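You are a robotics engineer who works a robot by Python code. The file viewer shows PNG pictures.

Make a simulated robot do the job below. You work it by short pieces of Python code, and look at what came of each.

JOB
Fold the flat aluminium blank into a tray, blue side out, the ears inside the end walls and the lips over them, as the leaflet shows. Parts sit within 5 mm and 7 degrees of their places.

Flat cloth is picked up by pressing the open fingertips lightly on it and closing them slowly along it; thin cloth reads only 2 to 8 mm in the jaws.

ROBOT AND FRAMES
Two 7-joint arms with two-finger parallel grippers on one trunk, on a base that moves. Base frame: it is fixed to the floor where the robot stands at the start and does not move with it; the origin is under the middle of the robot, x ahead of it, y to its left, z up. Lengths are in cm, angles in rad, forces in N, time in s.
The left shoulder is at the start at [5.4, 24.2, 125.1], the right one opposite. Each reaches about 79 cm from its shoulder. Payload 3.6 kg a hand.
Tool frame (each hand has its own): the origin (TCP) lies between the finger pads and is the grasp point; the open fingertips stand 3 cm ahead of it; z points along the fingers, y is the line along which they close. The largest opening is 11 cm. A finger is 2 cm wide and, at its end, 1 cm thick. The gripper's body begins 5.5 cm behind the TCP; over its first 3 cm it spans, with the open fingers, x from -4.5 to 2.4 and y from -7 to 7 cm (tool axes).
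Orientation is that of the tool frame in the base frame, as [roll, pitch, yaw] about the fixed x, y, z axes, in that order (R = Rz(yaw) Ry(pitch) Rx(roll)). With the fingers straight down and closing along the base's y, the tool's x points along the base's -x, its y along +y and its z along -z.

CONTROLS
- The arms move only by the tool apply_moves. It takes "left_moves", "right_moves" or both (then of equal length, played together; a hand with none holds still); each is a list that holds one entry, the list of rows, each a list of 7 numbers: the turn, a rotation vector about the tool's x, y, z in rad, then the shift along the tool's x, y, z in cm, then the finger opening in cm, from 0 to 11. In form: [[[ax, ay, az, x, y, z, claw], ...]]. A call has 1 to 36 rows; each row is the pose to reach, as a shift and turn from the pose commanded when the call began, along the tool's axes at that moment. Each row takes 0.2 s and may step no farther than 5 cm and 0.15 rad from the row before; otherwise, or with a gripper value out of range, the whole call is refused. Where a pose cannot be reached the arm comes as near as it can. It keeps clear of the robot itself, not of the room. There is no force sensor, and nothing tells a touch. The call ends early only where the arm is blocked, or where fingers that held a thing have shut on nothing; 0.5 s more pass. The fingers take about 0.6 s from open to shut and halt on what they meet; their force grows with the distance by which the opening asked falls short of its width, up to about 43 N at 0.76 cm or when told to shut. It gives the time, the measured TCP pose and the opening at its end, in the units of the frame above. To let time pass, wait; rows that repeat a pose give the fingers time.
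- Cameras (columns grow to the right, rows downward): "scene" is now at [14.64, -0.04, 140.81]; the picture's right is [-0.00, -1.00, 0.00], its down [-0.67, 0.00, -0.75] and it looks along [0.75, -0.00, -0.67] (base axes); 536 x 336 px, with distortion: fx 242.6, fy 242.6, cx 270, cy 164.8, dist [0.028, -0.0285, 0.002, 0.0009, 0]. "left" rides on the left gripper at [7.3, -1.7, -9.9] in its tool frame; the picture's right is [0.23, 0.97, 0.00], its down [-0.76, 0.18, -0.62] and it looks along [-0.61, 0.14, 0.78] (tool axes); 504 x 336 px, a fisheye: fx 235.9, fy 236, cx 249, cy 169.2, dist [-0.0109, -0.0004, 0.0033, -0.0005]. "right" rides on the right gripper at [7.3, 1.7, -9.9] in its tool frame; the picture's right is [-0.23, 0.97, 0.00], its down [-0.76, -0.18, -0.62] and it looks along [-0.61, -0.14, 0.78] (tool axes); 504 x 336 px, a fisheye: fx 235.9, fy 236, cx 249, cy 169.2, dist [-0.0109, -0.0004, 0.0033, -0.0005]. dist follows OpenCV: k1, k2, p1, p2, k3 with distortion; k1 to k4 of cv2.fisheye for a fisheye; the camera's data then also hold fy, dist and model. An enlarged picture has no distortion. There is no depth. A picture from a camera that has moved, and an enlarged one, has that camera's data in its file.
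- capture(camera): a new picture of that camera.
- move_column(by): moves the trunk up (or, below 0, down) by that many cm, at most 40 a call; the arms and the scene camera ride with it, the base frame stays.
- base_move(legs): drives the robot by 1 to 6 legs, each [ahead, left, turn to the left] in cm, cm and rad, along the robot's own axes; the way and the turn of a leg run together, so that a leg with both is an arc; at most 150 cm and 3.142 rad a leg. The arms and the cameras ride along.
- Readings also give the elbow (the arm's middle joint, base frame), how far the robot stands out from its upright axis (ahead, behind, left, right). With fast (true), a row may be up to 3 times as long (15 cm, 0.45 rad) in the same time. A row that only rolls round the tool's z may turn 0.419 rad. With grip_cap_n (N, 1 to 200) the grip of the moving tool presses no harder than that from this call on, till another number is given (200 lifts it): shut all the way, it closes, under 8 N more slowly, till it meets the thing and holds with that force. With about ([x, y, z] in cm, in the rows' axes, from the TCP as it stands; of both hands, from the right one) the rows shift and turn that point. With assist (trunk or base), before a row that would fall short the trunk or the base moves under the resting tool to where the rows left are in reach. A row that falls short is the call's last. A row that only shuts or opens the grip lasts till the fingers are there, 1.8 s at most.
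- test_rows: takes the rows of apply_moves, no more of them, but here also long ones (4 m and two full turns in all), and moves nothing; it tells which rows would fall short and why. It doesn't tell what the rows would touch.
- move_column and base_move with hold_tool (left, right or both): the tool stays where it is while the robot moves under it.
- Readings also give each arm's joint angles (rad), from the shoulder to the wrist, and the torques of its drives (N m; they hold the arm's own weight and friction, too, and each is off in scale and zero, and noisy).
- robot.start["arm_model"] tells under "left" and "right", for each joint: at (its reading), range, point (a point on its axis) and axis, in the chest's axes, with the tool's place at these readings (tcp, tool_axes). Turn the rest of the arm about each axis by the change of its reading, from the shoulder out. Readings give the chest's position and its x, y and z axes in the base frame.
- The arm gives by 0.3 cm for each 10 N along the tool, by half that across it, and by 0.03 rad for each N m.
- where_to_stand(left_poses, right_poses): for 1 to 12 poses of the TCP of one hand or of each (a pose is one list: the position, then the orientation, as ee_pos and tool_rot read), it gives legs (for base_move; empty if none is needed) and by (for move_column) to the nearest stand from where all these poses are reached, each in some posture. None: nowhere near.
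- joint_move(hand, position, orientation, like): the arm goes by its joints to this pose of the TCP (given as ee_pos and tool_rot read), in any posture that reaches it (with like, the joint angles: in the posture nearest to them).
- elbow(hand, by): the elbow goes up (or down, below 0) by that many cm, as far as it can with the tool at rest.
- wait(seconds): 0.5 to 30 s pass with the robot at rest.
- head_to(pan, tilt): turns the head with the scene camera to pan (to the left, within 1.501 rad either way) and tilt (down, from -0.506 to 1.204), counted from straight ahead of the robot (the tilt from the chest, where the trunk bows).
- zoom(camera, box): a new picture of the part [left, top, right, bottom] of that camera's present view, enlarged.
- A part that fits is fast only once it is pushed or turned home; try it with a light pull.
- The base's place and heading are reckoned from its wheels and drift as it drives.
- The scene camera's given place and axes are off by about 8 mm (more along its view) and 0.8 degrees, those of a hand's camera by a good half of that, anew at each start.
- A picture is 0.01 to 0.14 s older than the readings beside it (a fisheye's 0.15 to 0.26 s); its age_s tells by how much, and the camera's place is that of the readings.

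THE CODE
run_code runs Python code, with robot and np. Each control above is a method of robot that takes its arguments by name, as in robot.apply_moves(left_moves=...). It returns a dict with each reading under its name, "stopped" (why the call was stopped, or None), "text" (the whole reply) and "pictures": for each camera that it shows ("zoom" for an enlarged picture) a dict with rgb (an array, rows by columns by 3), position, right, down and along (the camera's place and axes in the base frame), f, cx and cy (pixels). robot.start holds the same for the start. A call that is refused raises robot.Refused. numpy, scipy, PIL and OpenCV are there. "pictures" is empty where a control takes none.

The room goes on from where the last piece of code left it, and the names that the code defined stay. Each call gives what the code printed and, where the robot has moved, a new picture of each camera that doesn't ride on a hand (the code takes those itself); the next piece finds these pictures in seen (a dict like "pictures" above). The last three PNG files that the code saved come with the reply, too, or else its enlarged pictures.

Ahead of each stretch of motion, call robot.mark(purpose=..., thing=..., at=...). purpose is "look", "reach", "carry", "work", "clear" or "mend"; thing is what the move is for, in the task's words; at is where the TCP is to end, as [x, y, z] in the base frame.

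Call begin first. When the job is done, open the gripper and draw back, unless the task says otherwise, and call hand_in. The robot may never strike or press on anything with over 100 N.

Request:
begin()

```text
The code runs in /workdir/runs/start0.
clock: 0.0
left_ee_pos: [42.83, 15.71, 117.66]
left_tool_rot: [3.14, 0.001, -3.142]
left_gripper_width: 11.03
left_joint angles: [2.011, 0.681, -1.627, 1.883, 2.545, -2.014, 1.876]
left_joint torques: [13.77, -0.12, 6.53, -1.9, -0.02, 0.01, 0.15]
left_elbow: [30.04, 41.67, 133.42]
right_ee_pos: [44.73, -27.46, 119.38]
right_tool_rot: [3.14, 0.001, 3.14]
right_gripper_width: 10.98
right_joint angles: [2.121, 0.93, -1.74, 1.81, -1.979, 2.101, -2.983]
right_joint torques: [11.42, -4.85, 4.74, -1.36, -0.09, -0.2, 0.29]
right_elbow: [24.56, -47.54, 133.91]
trunk travel left (down, up): [-36.6, 39.7]
robot x, y, heading: [-0.59, -0.4, -0.0]
stands out: [50.2, 27.0, 47.7, 54.5]
chest position: [3.47, 0.01, 125.19]
chest axes: [[0.9955, 0.0, -0.0952], [0.0, 1.0, 0.0001], [0.0952, -0.0001, 0.9955]]
head pan, tilt: [-0.003, 0.728]
at 0 s; pictures: scene
```

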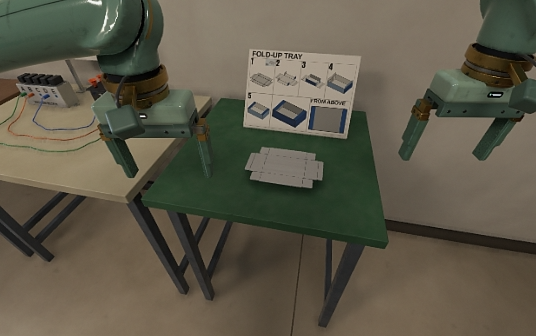

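```python
from PIL import Image
import cv2
def save(p,name):
    Image.fromarray(p['rgb']).save(name)
r=robot.zoom(camera='scene',box=[236,42,368,144]); z1=r['pictures']['zoom']; save(z1,'leaf.png'); print(r['text'])
r=robot.zoom(camera='scene',box=[236,136,336,198]); z2=r['pictures']['zoom']; save(z2,'blank.png'); print(r['text'])
print({k:v for k,v in z2.items() if k!='rgb'}, z2['rgb'].shape)
print(robot.start.keys())
print(robot.start['arm_model'])
```

```text
3.26 times; it has an f, cx and cy of its own
5.36 times; it has an f, cx and cy of its own
{'position': array([ 1.4640e+01, -4.0000e-02,  1.4081e+02]), 'right': array([-0.0034, -1.    ,  0.    ]), 'down': array([-0.6654,  0.0023, -0.7465]), 'along': array([ 0.7465, -0.0025, -0.6654]), 'f': 1299.2, 'cx': 182.6, 'cy': 154.2, 'age_s': 0.077} (332, 536, 3)
dict_keys(['stopped', 'text', 'clock', 'left_ee_pos', 'left_tool_rot', 'left_gripper_width', 'left_joint angles', 'left_joint torques', 'left_elbow', 'right_ee_pos', 'right_tool_rot', 'right_gripper_width', 'right_joint angles', 'right_joint torques', 'right_elbow', 'trunk travel left (down, up)', 'robot x, y, heading', 'stands out', 'chest position', 'chest axes', 'head pan, tilt', 'pictures', 'arm_model'])
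{'left': {'at': [2.01044, 0.68033, -1.62647, 1.88356, 2.54504, -2.01428, 1.87693], 'range': [[-1.15192, 2.96706], [-0.40143, 2.56563], [-2.56563, 2.56563], [0.03491, 2.51327], [-2.86234, 2.86234], [-2.86234, 2.86234], [-3.00197, 3.00197]], 'point': [[1.94, 17.37, 0.02], [1.94, 24.18, 0.02], [8.52, 30.07, 3.12], [25.6, 41.54, 10.99], [31.28, 34.0, 13.07], [38.07, 15.75, 15.12], [38.6, 15.75, 9.64]], 'axis': [[0.0, -1.0, 0.0001], [-0.426, 0.0, 0.9047], [-0.7033, -0.6291, -0.3312], [0.3937, 0.0432, -0.9182], [-0.3468, 0.9321, -0.1049], [-0.8696, 0.2603, 0.4195], [-0.095, -0.0002, 0.9955]], 'slides': [False, False, False, False, False, False, False], 'tcp': [39.88, 15.75, -3.79], 'tool_axes': [[-0.9955, -0.0007, -0.095], [-0.0007, 1.0, 0.0001], [0.095, 0.0002, -0.9955]]}, 'right': {'at': [2.12075, 0.93078, -1.73974, 1.80938, -1.97955, 2.10085, -2.98347], 'range': [[-1.15192, 2.96706], [-0.40143, 2.56563], [-2.56563, 2.56563], [0.03491, 2.51327], [-2.86234, 2.86234], [-2.86234, 2.86234], [-3.00197, 3.00197]], 'point': [[1.94, -17.36, 0.02], [1.94, -24.16, 0.02], [6.7, -31.67, 2.95], [20.04, -47.47, 10.56], [27.72, -42.32, 13.37], [39.86, -27.41, 17.07], [40.38, -27.41, 11.59]], 'axis': [[0.0, -1.0, 0.0001], [0.5231, 0.0, -0.8523], [0.509, -0.8021, 0.3124], [-0.4007, 0.1004, 0.9107], [0.6199, 0.7616, 0.1888], [-0.088, 0.8551, -0.511], [0.0953, -0.0001, -0.9955]], 'slides': [False, False, False, False, False, False, False], 'tcp': [41.67, -27.41, -1.85], 'tool_axes': [[-0.9954, -0.0001, -0.0953], [-0.0001, 1.0, -0.0001], [0.0953, -0.0001, -0.9955]]}}
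at 0 s; pictures: leaf.png, blank.png
```

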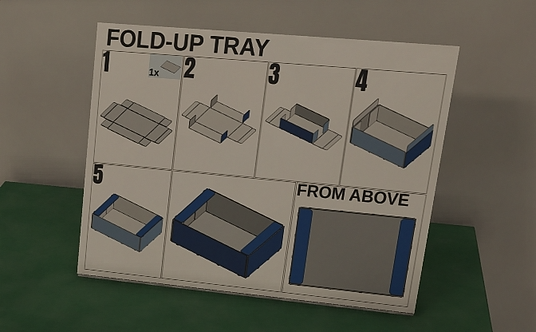

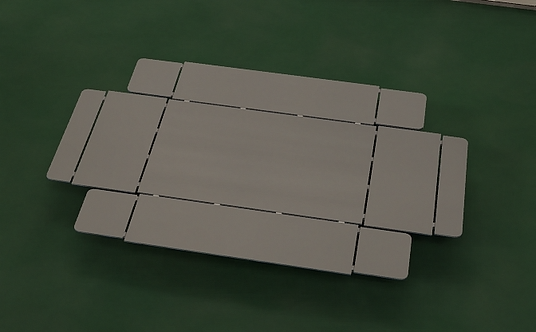

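```python
def up(p,name,s=2):
    im=Image.fromarray(p['rgb']); im=im.resize((im.width*s,im.height*s),Image.LANCZOS); im.save(name)
r=robot.zoom(camera='scene',box=[246,54,304,92]); up(r['pictures']['zoom'],'a.png')
r=robot.zoom(camera='scene',box=[298,58,358,98]); up(r['pictures']['zoom'],'b.png')
r=robot.zoom(camera='scene',box=[242,90,352,140]); up(r['pictures']['zoom'],'c.png')
```

```text
at 0 s; pictures: a.png, b.png, c.png
```

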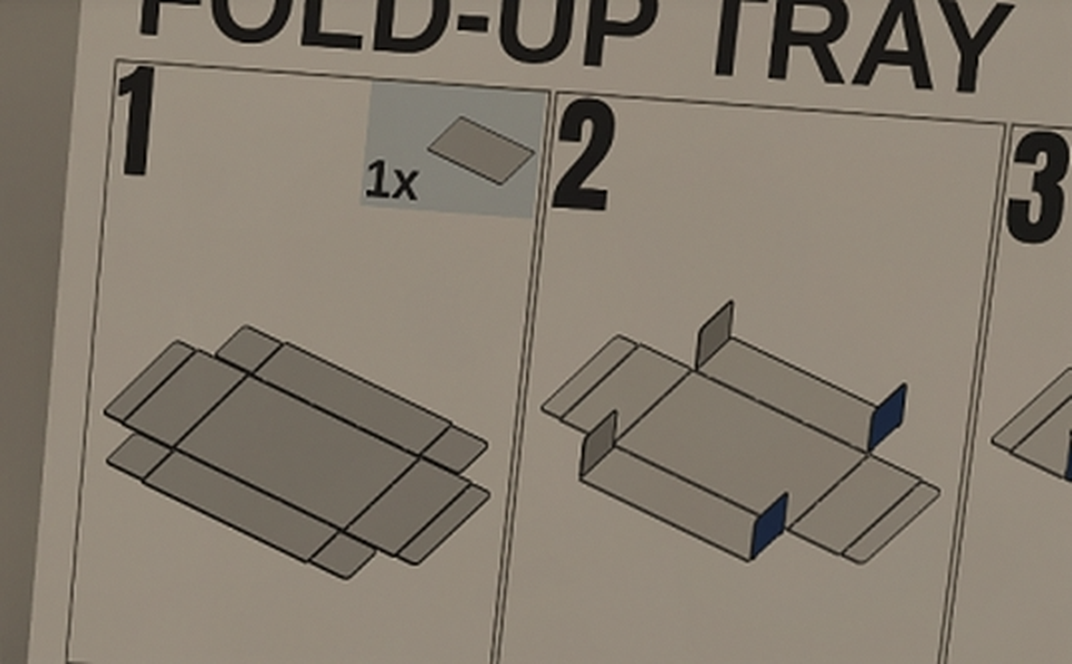

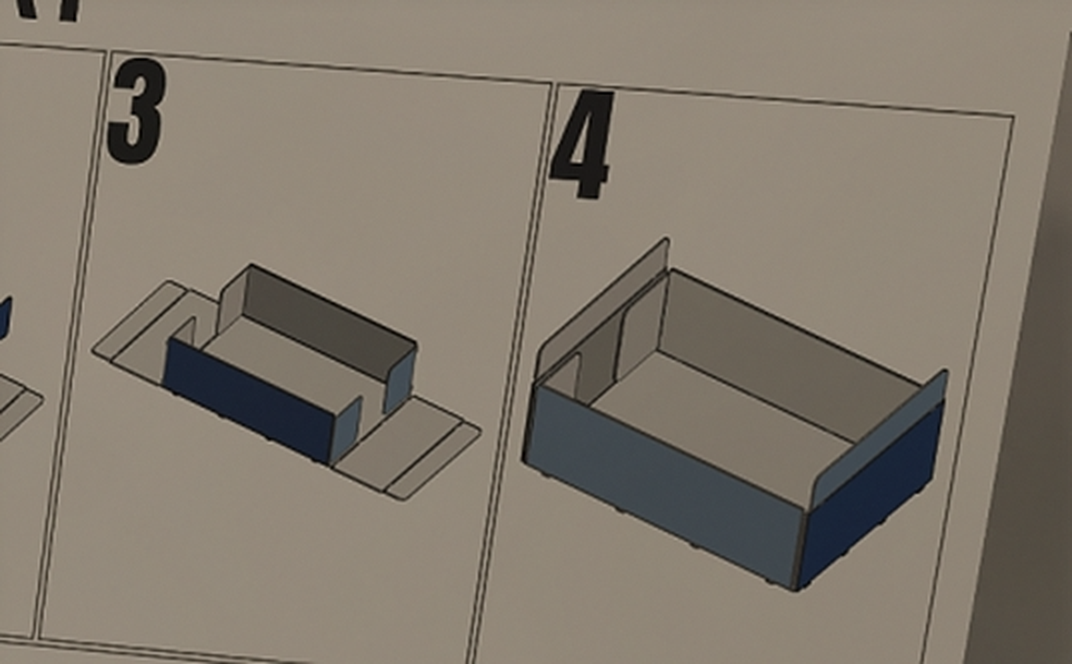

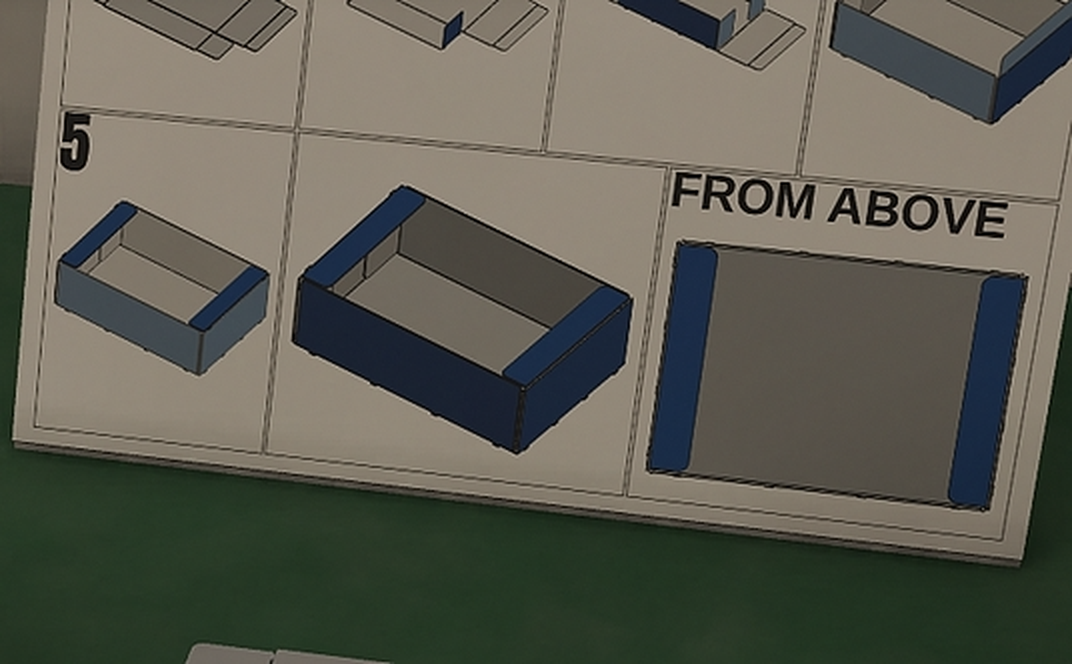

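```python
L0=robot.capture(camera='left')['pictures']['left']; up(L0,'a.png')
R0=robot.capture(camera='right')['pictures']['right']; up(R0,'b.png')
S0=robot.capture(camera='scene')['pictures']['scene']; up(S0,'c.png')
for p in (L0,R0,S0): print({k:v for k,v in p.items() if k!='rgb'})
```

```text
{'position': array([ 35.59,  14.03, 127.55]), 'right': array([-0.2286,  0.9735,  0.0013]), 'down': array([0.7628, 0.1783, 0.6215]), 'along': array([ 0.6048,  0.1431, -0.7835]), 'f': 235.9, 'cx': 249.0, 'cy': 169.2, 'fy': 236.0, 'dist': array([-0.0109, -0.0004,  0.0033, -0.0005]), 'model': 'fisheye', 'age_s': 0.217}
{'position': array([ 37.65, -25.77, 129.33]), 'right': array([ 2.281e-01,  9.737e-01, -7.000e-04]), 'down': array([ 0.7617, -0.178 ,  0.6231]), 'along': array([ 0.6065, -0.1427, -0.7822]), 'f': 235.9, 'cx': 249.0, 'cy': 169.2, 'fy': 236.0, 'dist': array([-0.0109, -0.0004,  0.0033, -0.0005]), 'model': 'fisheye', 'age_s': 0.223}
{'position': array([ 1.4640e+01, -4.0000e-02,  1.4081e+02]), 'right': array([-0.0034, -1.    ,  0.    ]), 'down': array([-0.6654,  0.0023, -0.7465]), 'along': array([ 0.7465, -0.0025, -0.6654]), 'f': 242.6, 'cx': 270.0, 'cy': 164.8, 'fy': 242.6, 'dist': array([ 0.028 , -0.0285,  0.002 ,  0.0009,  0.    ]), 'model': 'radial', 'age_s': 0.077}
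at 0 s; pictures: a.png, b.png, c.png
```

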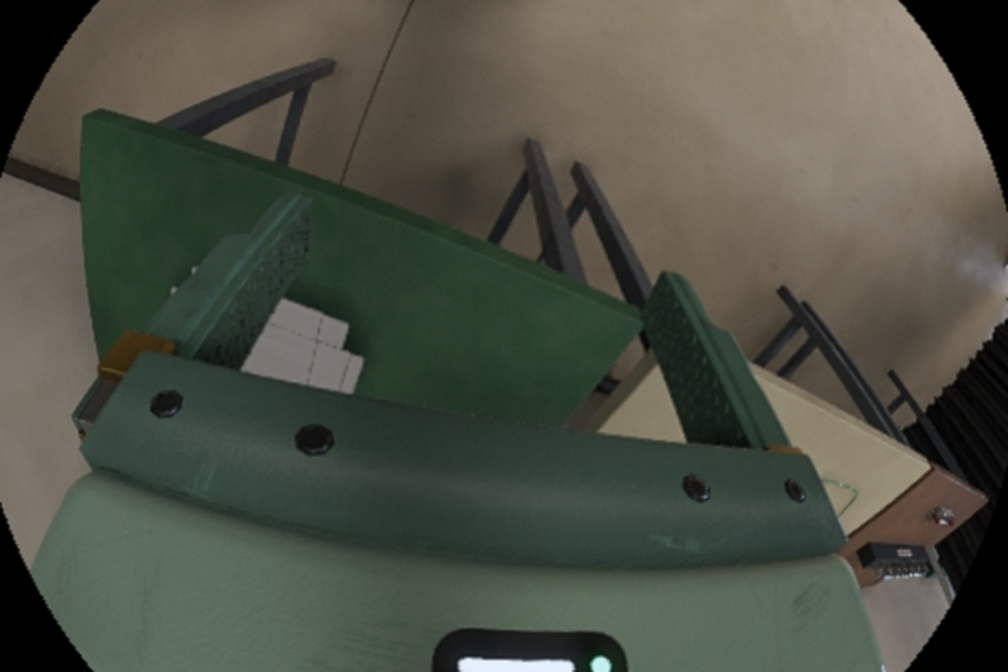

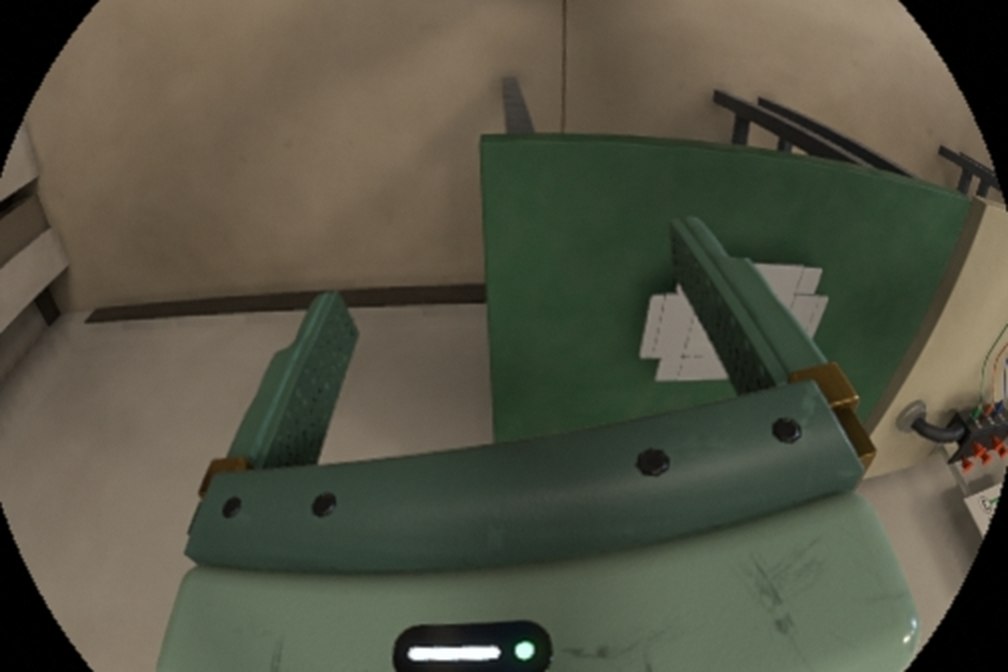

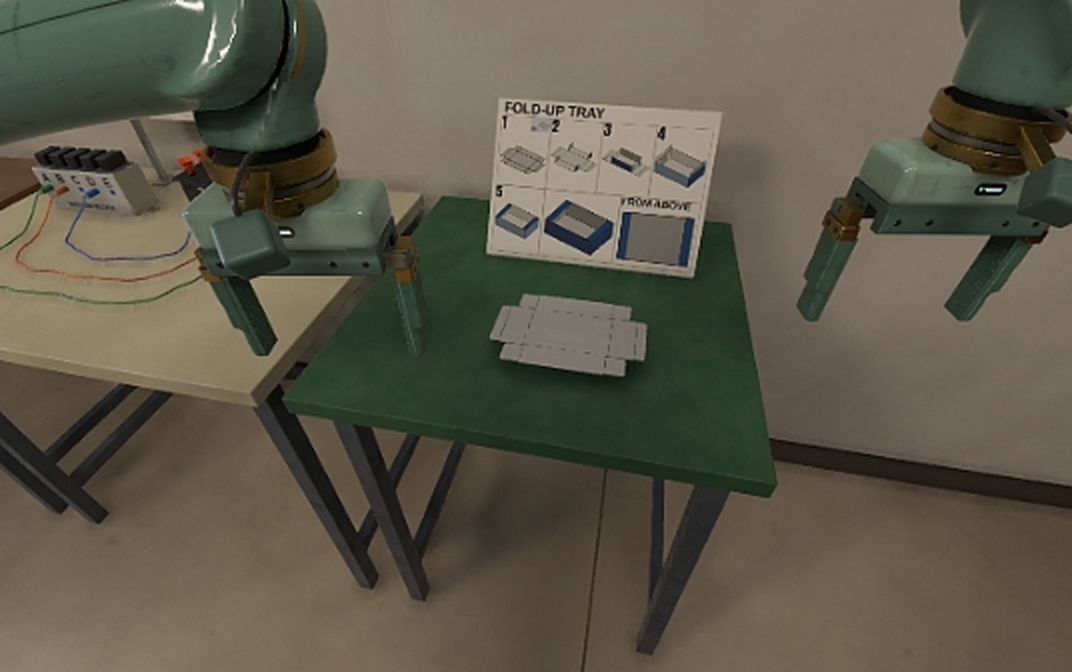

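```python
ZL=robot.zoom(camera='left',box=[105,135,195,205])['pictures']['zoom']; up(ZL,'a.png')
ZR=robot.zoom(camera='right',box=[310,120,425,200])['pictures']['zoom']; up(ZR,'b.png')
ZS=robot.zoom(camera='scene',box=[238,138,330,196])['pictures']['zoom']; up(ZS,'c.png')
for p in (ZL,ZR,ZS): print({k:v for k,v in p.items() if k!='rgb'},p['rgb'].shape)
```

```text
{'position': array([ 35.59,  14.03, 127.55]), 'right': array([-0.2286,  0.9735,  0.0013]), 'down': array([0.7628, 0.1783, 0.6215]), 'along': array([ 0.6048,  0.1431, -0.7835]), 'f': 1056.8, 'cx': 750.5, 'cy': 247.7, 'age_s': 0.217} (504, 504, 3)
{'position': array([ 37.65, -25.77, 129.33]), 'right': array([ 2.281e-01,  9.737e-01, -7.000e-04]), 'down': array([ 0.7617, -0.178 ,  0.6231]), 'along': array([ 0.6065, -0.1427, -0.7822]), 'f': 733.7, 'cx': -194.4, 'cy': 289.1, 'age_s': 0.223} (504, 504, 3)
{'position': array([ 1.4640e+01, -4.0000e-02,  1.4081e+02]), 'right': array([-0.0034, -1.    ,  0.    ]), 'down': array([-0.6654,  0.0023, -0.7465]), 'along': array([ 0.7465, -0.0025, -0.6654]), 'f': 1388.4, 'cx': 188.1, 'cy': 153.4, 'age_s': 0.077} (332, 536, 3)
at 0 s; pictures: a.png, b.png, c.png
```

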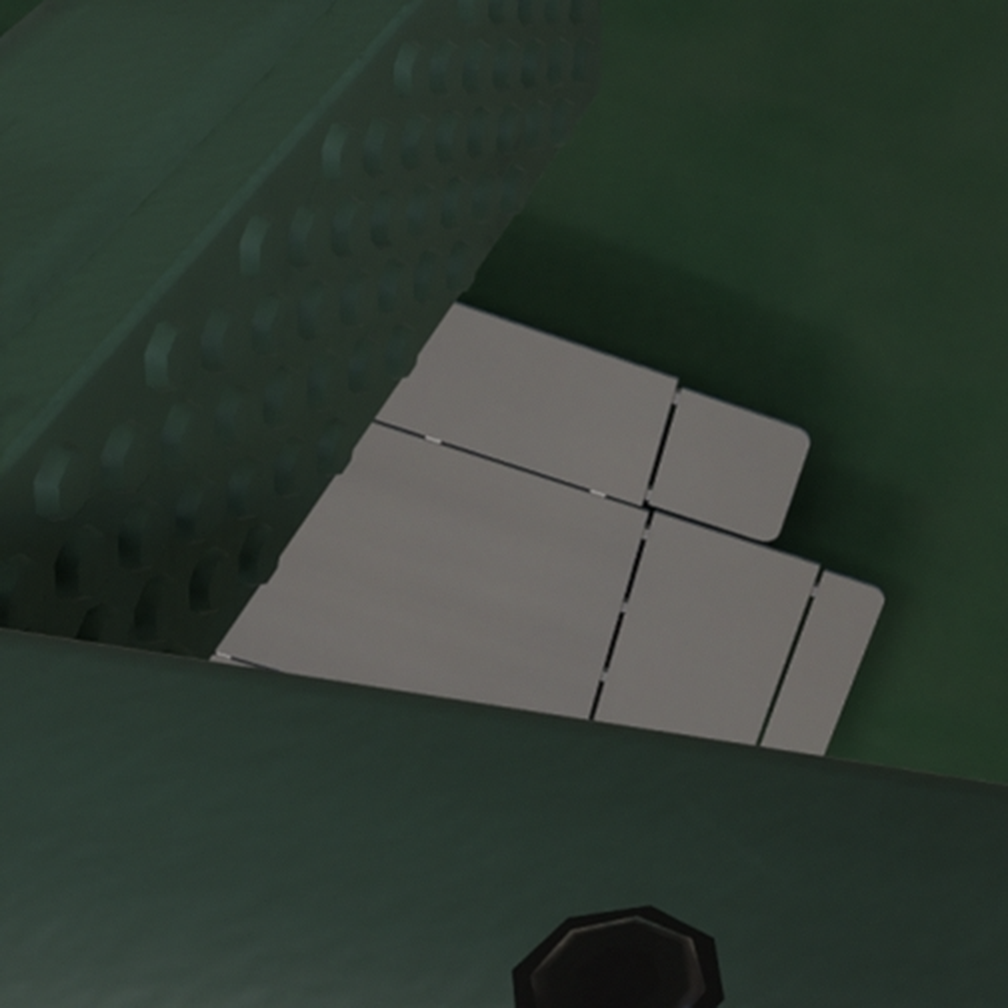

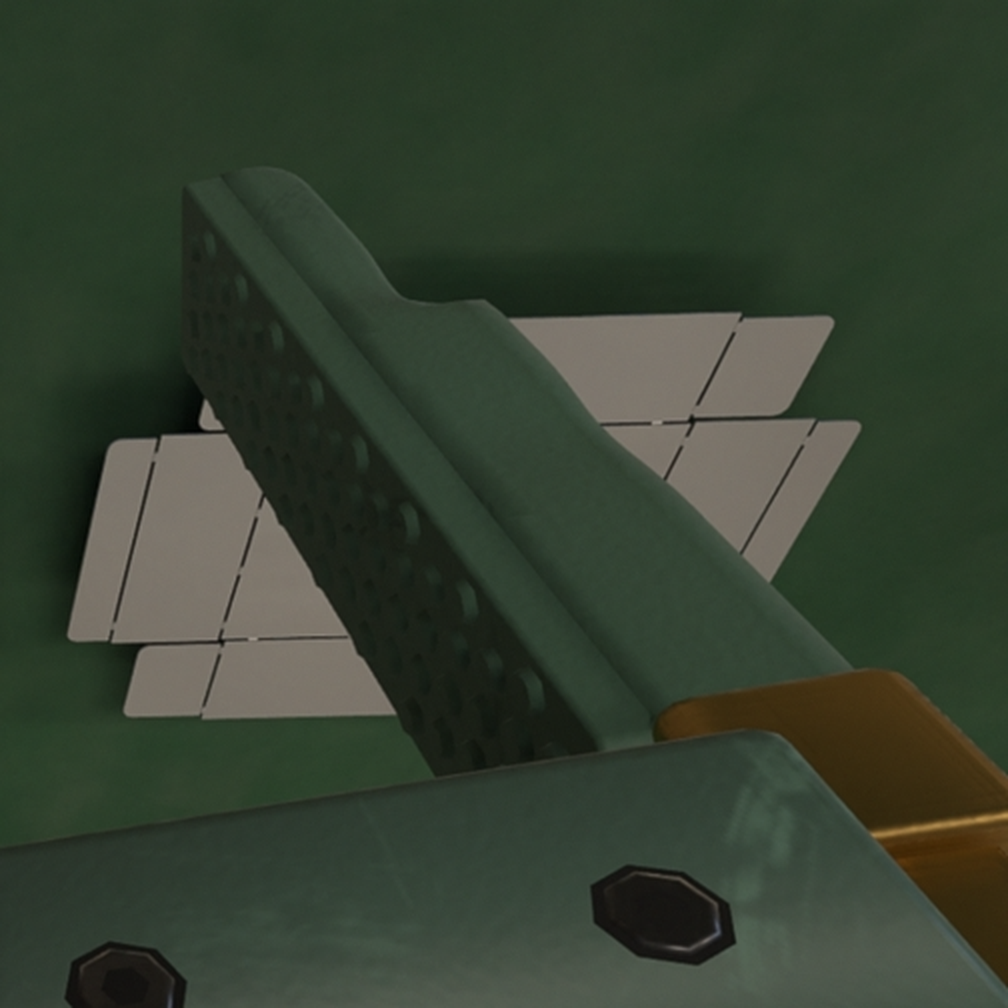

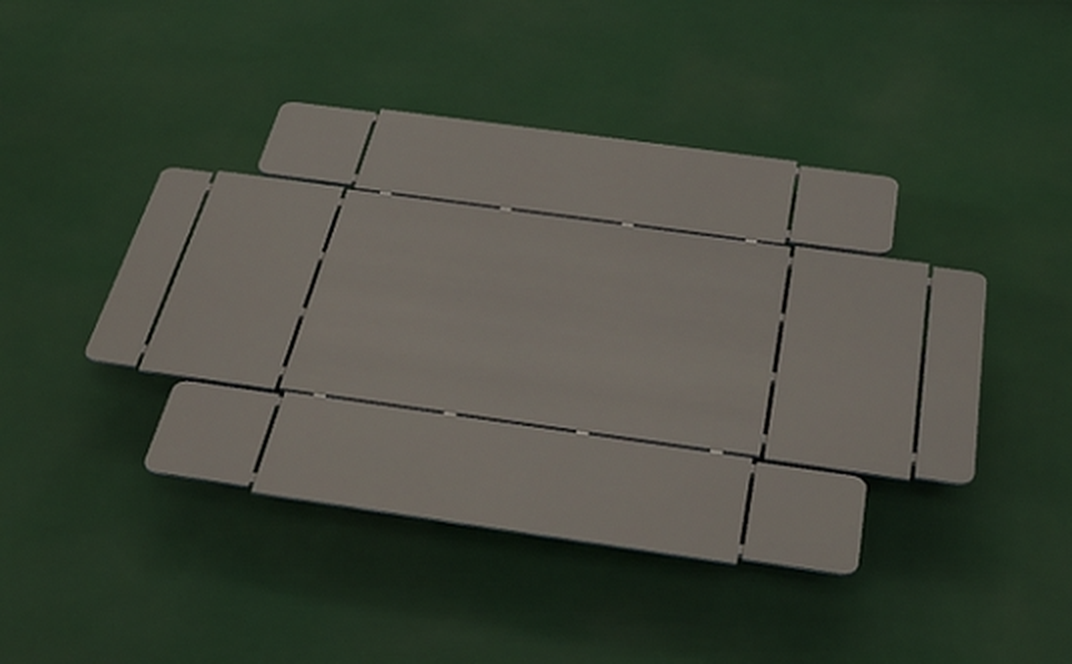

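```python
from scipy.spatial.transform import Rotation as Rot
from scipy.optimize import least_squares
np.set_printoptions(precision=3,suppress=True,linewidth=160)
def ray(p,u,v):
    if 'model' in p:
        K=np.array([[p['f'],0,p['cx']],[0,p['fy'],p['cy']],[0,0,1.]])
        pt=np.array([[[u,v]]],float)
        if p['model']=='fisheye': x,y=cv2.fisheye.undistortPoints(pt,K,np.array(p['dist'],float))[0,0]
        else: x,y=cv2.undistortPoints(pt,K,np.array(p['dist'],float))[0,0]
    else: x,y=(u-p['cx'])/p['f'],(v-p['cy'])/p['f']
    d=x*np.array(p['right'])+y*np.array(p['down'])+np.array(p['along'])
    return np.array(p['position'],float),d/np.linalg.norm(d)
def r2(p,u,v,s=2): return ray(p,(u+.5)/s-.5,(v+.5)/s-.5)
def tri(*rays):
    A=np.zeros((3,3));b=np.zeros(3)
    for o,d in rays:
        M=np.eye(3)-np.outer(d,d);A+=M;b+=M@o
    X=np.linalg.solve(A,b)
    return X,[round(float(np.linalg.norm(np.cross(X-o,d))),2) for o,d in rays]
def onz(r,z):
    o,d=r; return o+d*(z-o[2])/d[2]
print('near-left base corner',tri(r2(ZL,648,507),r2(ZR,692,420),r2(ZS,280,390)))
print(' LR only',tri(r2(ZL,648,507),r2(ZR,692,420)))
print('near wall left corner',tri(r2(ZL,679,381),r2(ZR,741,313),r2(ZS,252,490)))
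print('left end wall near corner',tri(r2(ZL,820,567),r2(ZR,815,420),r2(ZS,141,369)))
print('far right base corner',tri(r2(ZR,222,641),r2(ZS,791,246)))
print('table near-left',tri(r2(L0,641,320),r2(R0,972,198),r2(S0,283,399)))
print('table near-right',tri(r2(L0,83,119),r2(R0,481,141),r2(S0,776,484)))
```

```text
near-left base corner (array([69.844,  2.109, 89.227]), [0.3, 0.35, 0.56])
 LR only (array([69.84 ,  1.903, 89.593]), [0.12, 0.12])
near wall left corner (array([66.13 ,  2.786, 89.114]), [0.28, 0.36, 0.53])
left end wall near corner (array([70.849,  6.   , 89.115]), [0.29, 0.34, 0.55])
far right base corner (array([ 76.633, -12.239,  88.516]), [0.46, 0.46])
table near-left (array([61.387, 37.004, 86.064]), [0.38, 0.24, 0.4])
table near-right (array([ 47.574, -29.787,  86.456]), [0.41, 0.46, 0.63])
at 0 s; pictures: none, as the robot has not moved
```

```python
pts=dict(bNL=(280,390),bNR=(757,459),bFR=(791,245),bFL=(348,187),wNL=(252,490),wNR=(738,562),wFR=(797,162),wFL=(381,110),
 eLN=(140,368),eLF=(215,172),eRN=(912,479),eRF=(931,265),lipLN=(83,359),lipLF=(164,166),lipRN=(973,485),lipRF=(987,273),
 earNLa=(141,469),earNLb=(177,380),earNRa=(857,573),earNRb=(867,478),earFRa=(899,178),earFRb=(891,253),earFLa=(284,101),earFLb=(256,173))
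for z in (89.0,):
    P={k:onz(r2(ZS,*v),z) for k,v in pts.items()}
    c=(P['bNL']+P['bNR']+P['bFR']+P['bFL'])/4
    v=(P['bNL']-P['bNR']+P['bFL']-P['bFR']);v/=np.linalg.norm(v);u=np.cross(v,[0,0,1])
    print(c,u,np.degrees(np.arctan2(u[1],u[0])))
    for k in P: print(k,round((P[k]-c)@u,2),round((P[k]-c)@v,2))
for nm,q in dict(tNL=(283,399),tNR=(776,484),tFL=(441,197),tFR=(732,224),leafL=(486,254),leafR=(695,278)).items():
    X=onz(r2(S0,*q),86); print(nm,X,round((X-c)@u,2),round((X-c)@v,2))
```

```text
[72.405 -4.857 89.   ] [ 0.978 -0.207  0.   ] -11.936651098065807
bNL -4.44 6.48
bNR -4.46 -6.47
bFR 4.46 -6.52
bFL 4.44 6.51
wNL -8.29 6.33
wNR -8.26 -6.38
wFR 8.31 -6.34
wFL 8.27 6.31
eLN -4.37 10.43
eLF 4.32 10.52
eRN -4.37 -10.52
eRF 4.39 -10.52
lipLN -4.34 12.06
lipLF 4.29 12.08
lipRN -4.27 -12.1
lipRF 4.36 -12.1
earNLa -8.13 9.37
earNLb -4.63 9.32
earNRa -8.03 -9.37
earNRb -4.58 -9.36
earFRa 8.17 -9.36
earFRb 4.69 -9.36
earFLa 8.1 9.3
earFLb 4.53 9.32
tNL [61.22  37.378 86.   ] -19.68 39.01
tNR [ 47.29  -29.455  86.   ] -19.49 -29.26
tFL [125.23   23.961  86.   ] 45.72 39.12
tFR [111.738 -43.207  86.   ] 46.41 -29.38
leafL [99.739 10.904 86.   ] 23.48 21.07
leafR [ 91.129 -30.019  86.   ] 23.52 -20.75
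at 0 s; pictures: none, as the robot has not moved
```

```python
G1=robot.zoom(camera='scene',box=[385,40,536,170])['pictures']['zoom']; up(G1,'a.png')
G2=robot.zoom(camera='scene',box=[80,60,230,185])['pictures']['zoom']; up(G2,'b.png')
G3=robot.zoom(camera='scene',box=[385,95,450,168])['pictures']['zoom']; up(G3,'c.png')
```

```text
at 0 s; pictures: a.png, b.png, c.png
```

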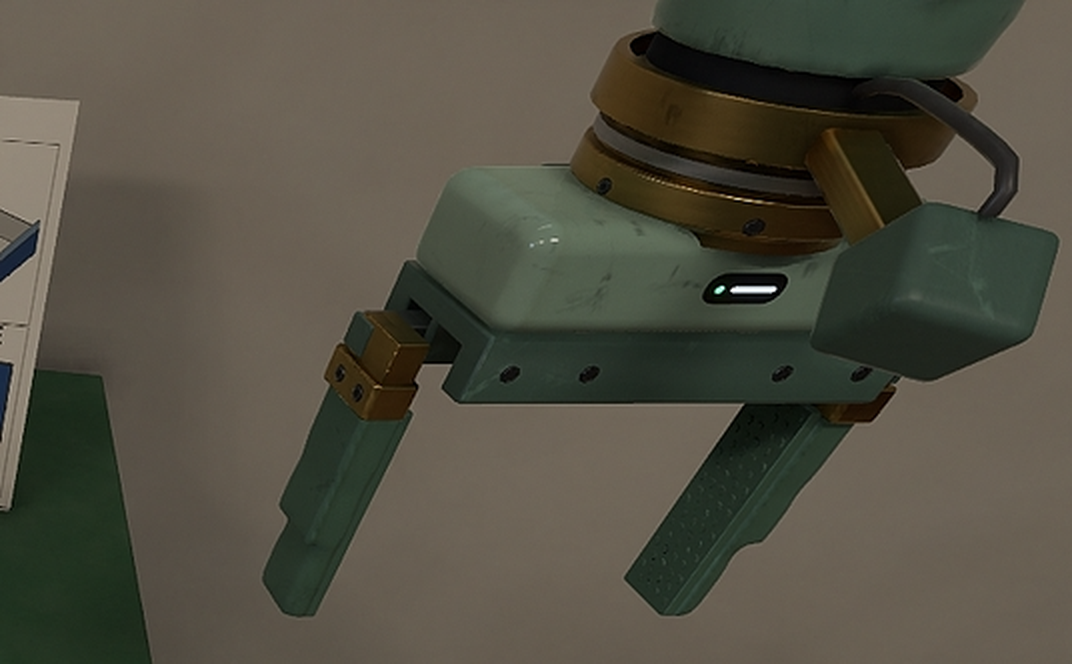

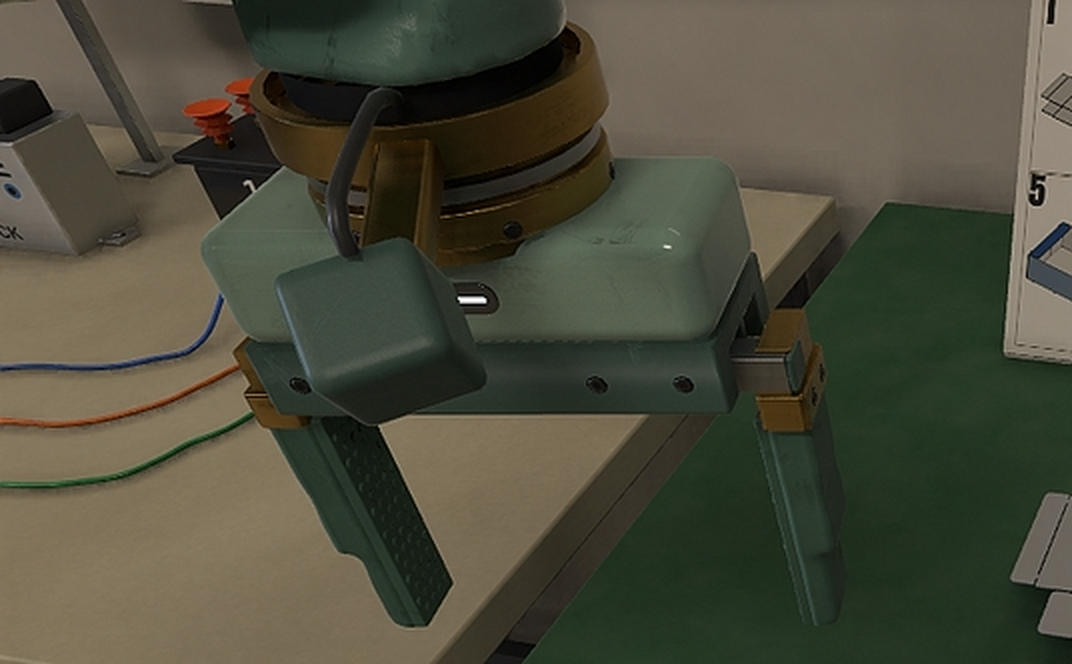

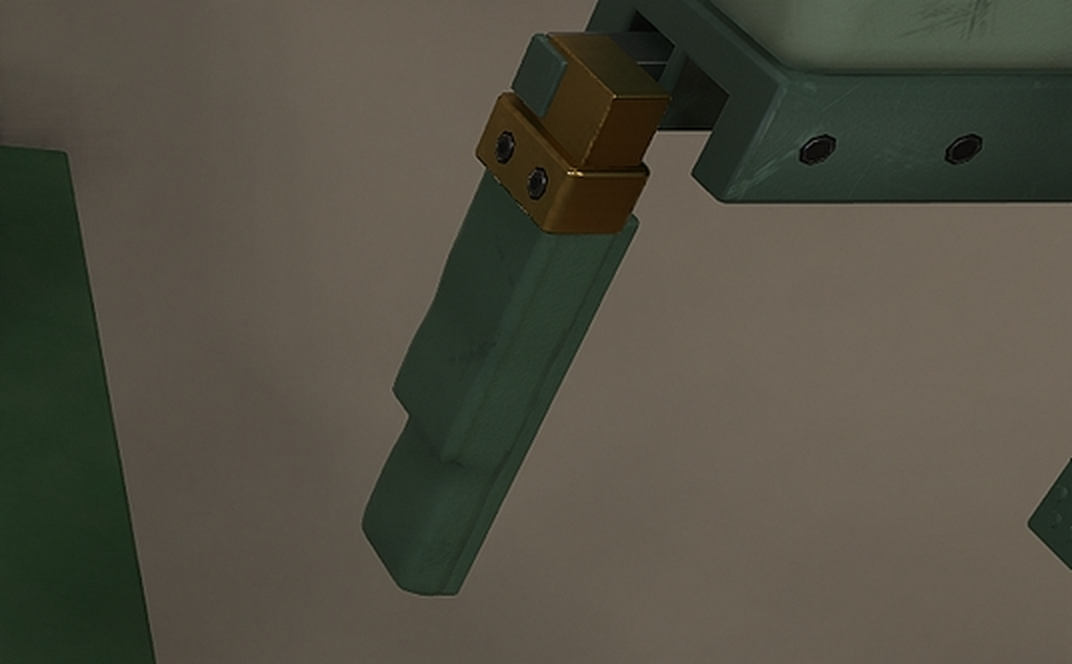

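```python
AM=robot.start['arm_model']
def fk_chest(h,q,full=False):
    m=AM[h]; R=np.eye(3); t=np.zeros(3); pts=[]; axs=[]
    for i in range(7):
        a=np.array(m['axis'][i]);a/=np.linalg.norm(a); p=np.array(m['point'][i])
        pts.append(R@p+t); axs.append(R@a)
        Ri=Rot.from_rotvec(a*(q[i]-m['at'][i])).as_matrix()
        t=R@(p-Ri@p)+t; R=R@Ri
    P=R@np.array(m['tcp'])+t; RR=R@np.array(m['tool_axes']).T
    return (P,RR,np.array(pts),np.array(axs)) if full else (P,RR)
st=robot.start
C=np.array(st['chest axes']).T; cp=np.array(st['chest position'])
for h in ('left','right'):
    P_,R_,pts_,_=fk_chest(h,st[h+'_joint angles'],True); print(cp+C@P_,st[h+'_ee_pos']); print(C@R_)
    print(np.linalg.norm(pts_[3]-pts_[1]),np.linalg.norm(pts_[5]-pts_[3]),np.linalg.norm(P_-pts_[5]))
    for q4 in (0.035,0.3,0.6,0.9):
        q=np.array(st[h+'_joint angles']);q[3]=q4
        pp=fk_chest(h,q,True)[2]; print(q4,np.linalg.norm(pp[5]-pp[1]))
for nm,rr in dict(RF=r2(S0,645,652),LF=r2(S0,421,599),RF_R=r2(R0,509,78),RF_L=r2(L0,333,66),LF_L=r2(L0,533,141)).items():
    X=onz(rr,0); print(nm,X,round((X-c)@u,2),round((X-c)@v,2))
def rpy(R): return Rot.from_matrix(R).as_euler('xyz')
B=np.array([u,v,[0,0,1.]]).T
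def Rfrom(z,xh):
    z=np.array(z,float);z/=np.linalg.norm(z);x=np.array(xh,float);x-=z*(x@z);x/=np.linalg.norm(x);return np.array([x,np.cross(z,x),z]).T
def pose(tip,Rb): 
    R=B@Rb; return list(c+B@np.array(tip,float)-3*R[:,2])+list(rpy(R))
s,co=np.sin(np.radians(40)),np.cos(np.radians(40))
lp=[pose([0,11,-1],Rfrom([0,-co,-s],[0,0,1])),pose([0,0,0],Rfrom([0,0,-1],[-1,0,0]))]
rp=[pose([0,-11,-1],Rfrom([0,co,-s],[0,0,1])),pose([0,0,0],Rfrom([0,0,-1],[-1,0,0])),pose([-7,0,-1],Rfrom([co,0,-s],[0,0,1]))]
print(robot.where_to_stand(left_poses=lp,right_poses=rp)['text'])
print(robot.where_to_stand(left_poses=lp,right_poses=rp+[pose([8,-2,-1],Rfrom([-.5,.3,-.8],[-1,0,0]))])['text'])
```

```text
[ 42.831  15.79  117.634] [42.83, 15.71, 117.66]
[[-1.    -0.001  0.   ]
 [-0.001  1.     0.   ]
 [-0.     0.    -1.   ]]
31.32899769823882 28.942734853820905 18.996425978628352
0.035 60.081485315606734
0.3 60.18735201357991
0.6 59.036536671722274
0.9 56.56216070365883
[ 44.756 -27.362 119.377] [44.73, -27.46, 119.38]
[[-1.    -0.001 -0.   ]
 [-0.001  1.    -0.   ]
 [ 0.    -0.    -1.   ]]
31.33779969270002 28.94159819215064 19.006380507409766
0.035 60.088830535960014
0.3 60.1952075487191
0.6 59.044819923030694
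0.9 56.57070424408779
RF [ 52.341 -26.107   0.   ] -15.24 -24.94
LF [64.669 31.833  0.   ] -15.16 34.3
RF_R [ 53.179 -26.67    0.   ] -14.3 -25.32
RF_L [ 53.852 -26.76    0.   ] -13.62 -25.27
LF_L [65.093 30.766  0.   ] -14.52 33.34
legs: [[22.5, -7.5, 0.0]]
by: -20.0
legs: [[22.5, -7.5, 0.0]]
by: -30.0
at 0 s; pictures: scene
```

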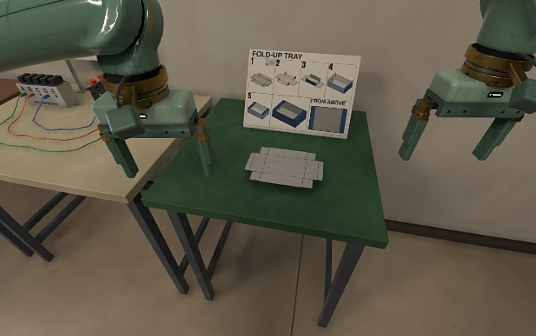

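```python
for dx,dz in ((18,0),(22,0),(26,0),(30,0),(20,25),(24,25),(28,25),(32,25),(20,38),(24,38),(28,38),(32,38),(36,38)):
    r=robot.test_rows(right_moves=[[[0,0,0,-dx,3,dz,11]]]); print(dx,dz,r['text'])
print(r.keys())
```

```text
18 0 right hand would fall short: row 1 (row 1: joint 7 at its end (1 is at the shoulder); short by 13.0 cm and 0.0 rad; another posture of the arm reaches the last pose; with assist the robot looks for a place from which the rows are in reach)
22 0 right hand would fall short: row 1 (row 1: joint 7 at its end (1 is at the shoulder); short by 17.0 cm and 0.0 rad; no clear posture reaches the last pose from here; it does with the base 10.0 cm ahead and 0.0 to the left; it does with the tool turned by [0.0, -0.524, 0.0] rad about the base axes; with assist the robot looks for a place from which the rows are in reach)
26 0 right hand would fall short: row 1 (row 1: joint 7 at its end (1 is at the shoulder); short by 21.1 cm and 0.0 rad; no clear posture reaches the last pose from here; it does with the base 20.0 cm ahead and 0.0 to the left; with assist the robot looks for a place from which the rows are in reach)
30 0 right hand would fall short: row 1 (row 1: joint 7 at its end (1 is at the shoulder); short by 25.1 cm and 0.0 rad; no clear posture reaches the last pose from here; it does with the base 20.0 cm ahead and 0.0 to the left; with assist the robot looks for a place from which the rows are in reach)
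20 25 right hand would fall short: row 1 (row 1: joint 7 at its end (1 is at the shoulder); short by 10.2 cm and 0.0 rad; the last pose is in reach with the trunk moved by -15.0 cm; with assist the robot looks for a place from which the rows are in reach)
24 25 right hand would fall short: row 1 (row 1: joint 7 at its end (1 is at the shoulder); short by 17.1 cm and 0.0 rad; the last pose is in reach with the trunk moved by -10.0 cm; with assist the robot looks for a place from which the rows are in reach)
28 25 right hand would fall short: row 1 (row 1: joint 7 at its end (1 is at the shoulder); short by 23.0 cm and 0.0 rad; the last pose is in reach with the trunk moved by -25.0 cm; with assist the robot looks for a place from which the rows are in reach)
32 25 right hand would fall short: row 1 (row 1: joint 7 at its end (1 is at the shoulder); short by 28.2 cm and 0.0 rad; no clear posture reaches the last pose from here; it does with the base 10.0 cm ahead and 0.0 to the left and the trunk moved by -30.0; with assist the robot looks for a place from which the rows are in reach)
20 38 right hand would fall short: row 1 (row 1: joint 7 at its end (1 is at the shoulder); short by 12.1 cm and 0.017 rad; the last pose is in reach with the trunk moved by -15.0 cm; with assist the robot looks for a place from which the rows are in reach)
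24 38 right hand would fall short: row 1 (row 1: joint 7 at its end (1 is at the shoulder); short by 18.3 cm and 0.0 rad; the last pose is in reach with the trunk moved by -25.0 cm; with assist the robot looks for a place from which the rows are in reach)
28 38 right hand would fall short: row 1 (row 1: joint 7 at its end (1 is at the shoulder); short by 24.3 cm and 0.0 rad; the last pose is in reach with the trunk moved by -30.0 cm; with assist the robot looks for a place from which the rows are in reach)
32 38 right hand would fall short: row 1 (row 1: joint 7 at its end (1 is at the shoulder); short by 30.0 cm and 0.0 rad; the last pose is in reach with the trunk moved by -30.0 cm; with assist the robot looks for a place from which the rows are in reach)
36 38 right hand would fall short: row 1 (row 1: joint 7 at its end (1 is at the shoulder); short by 35.2 cm and 0.0 rad; no clear posture reaches the last pose from here; it does with the base 10.0 cm ahead and 0.0 to the left and the trunk moved by -30.0; with assist the robot looks for a place from which the rows are in reach)
dict_keys(['stopped', 'text', 'right hand would fall short', 'pictures'])
at 0 s; pictures: scene
```

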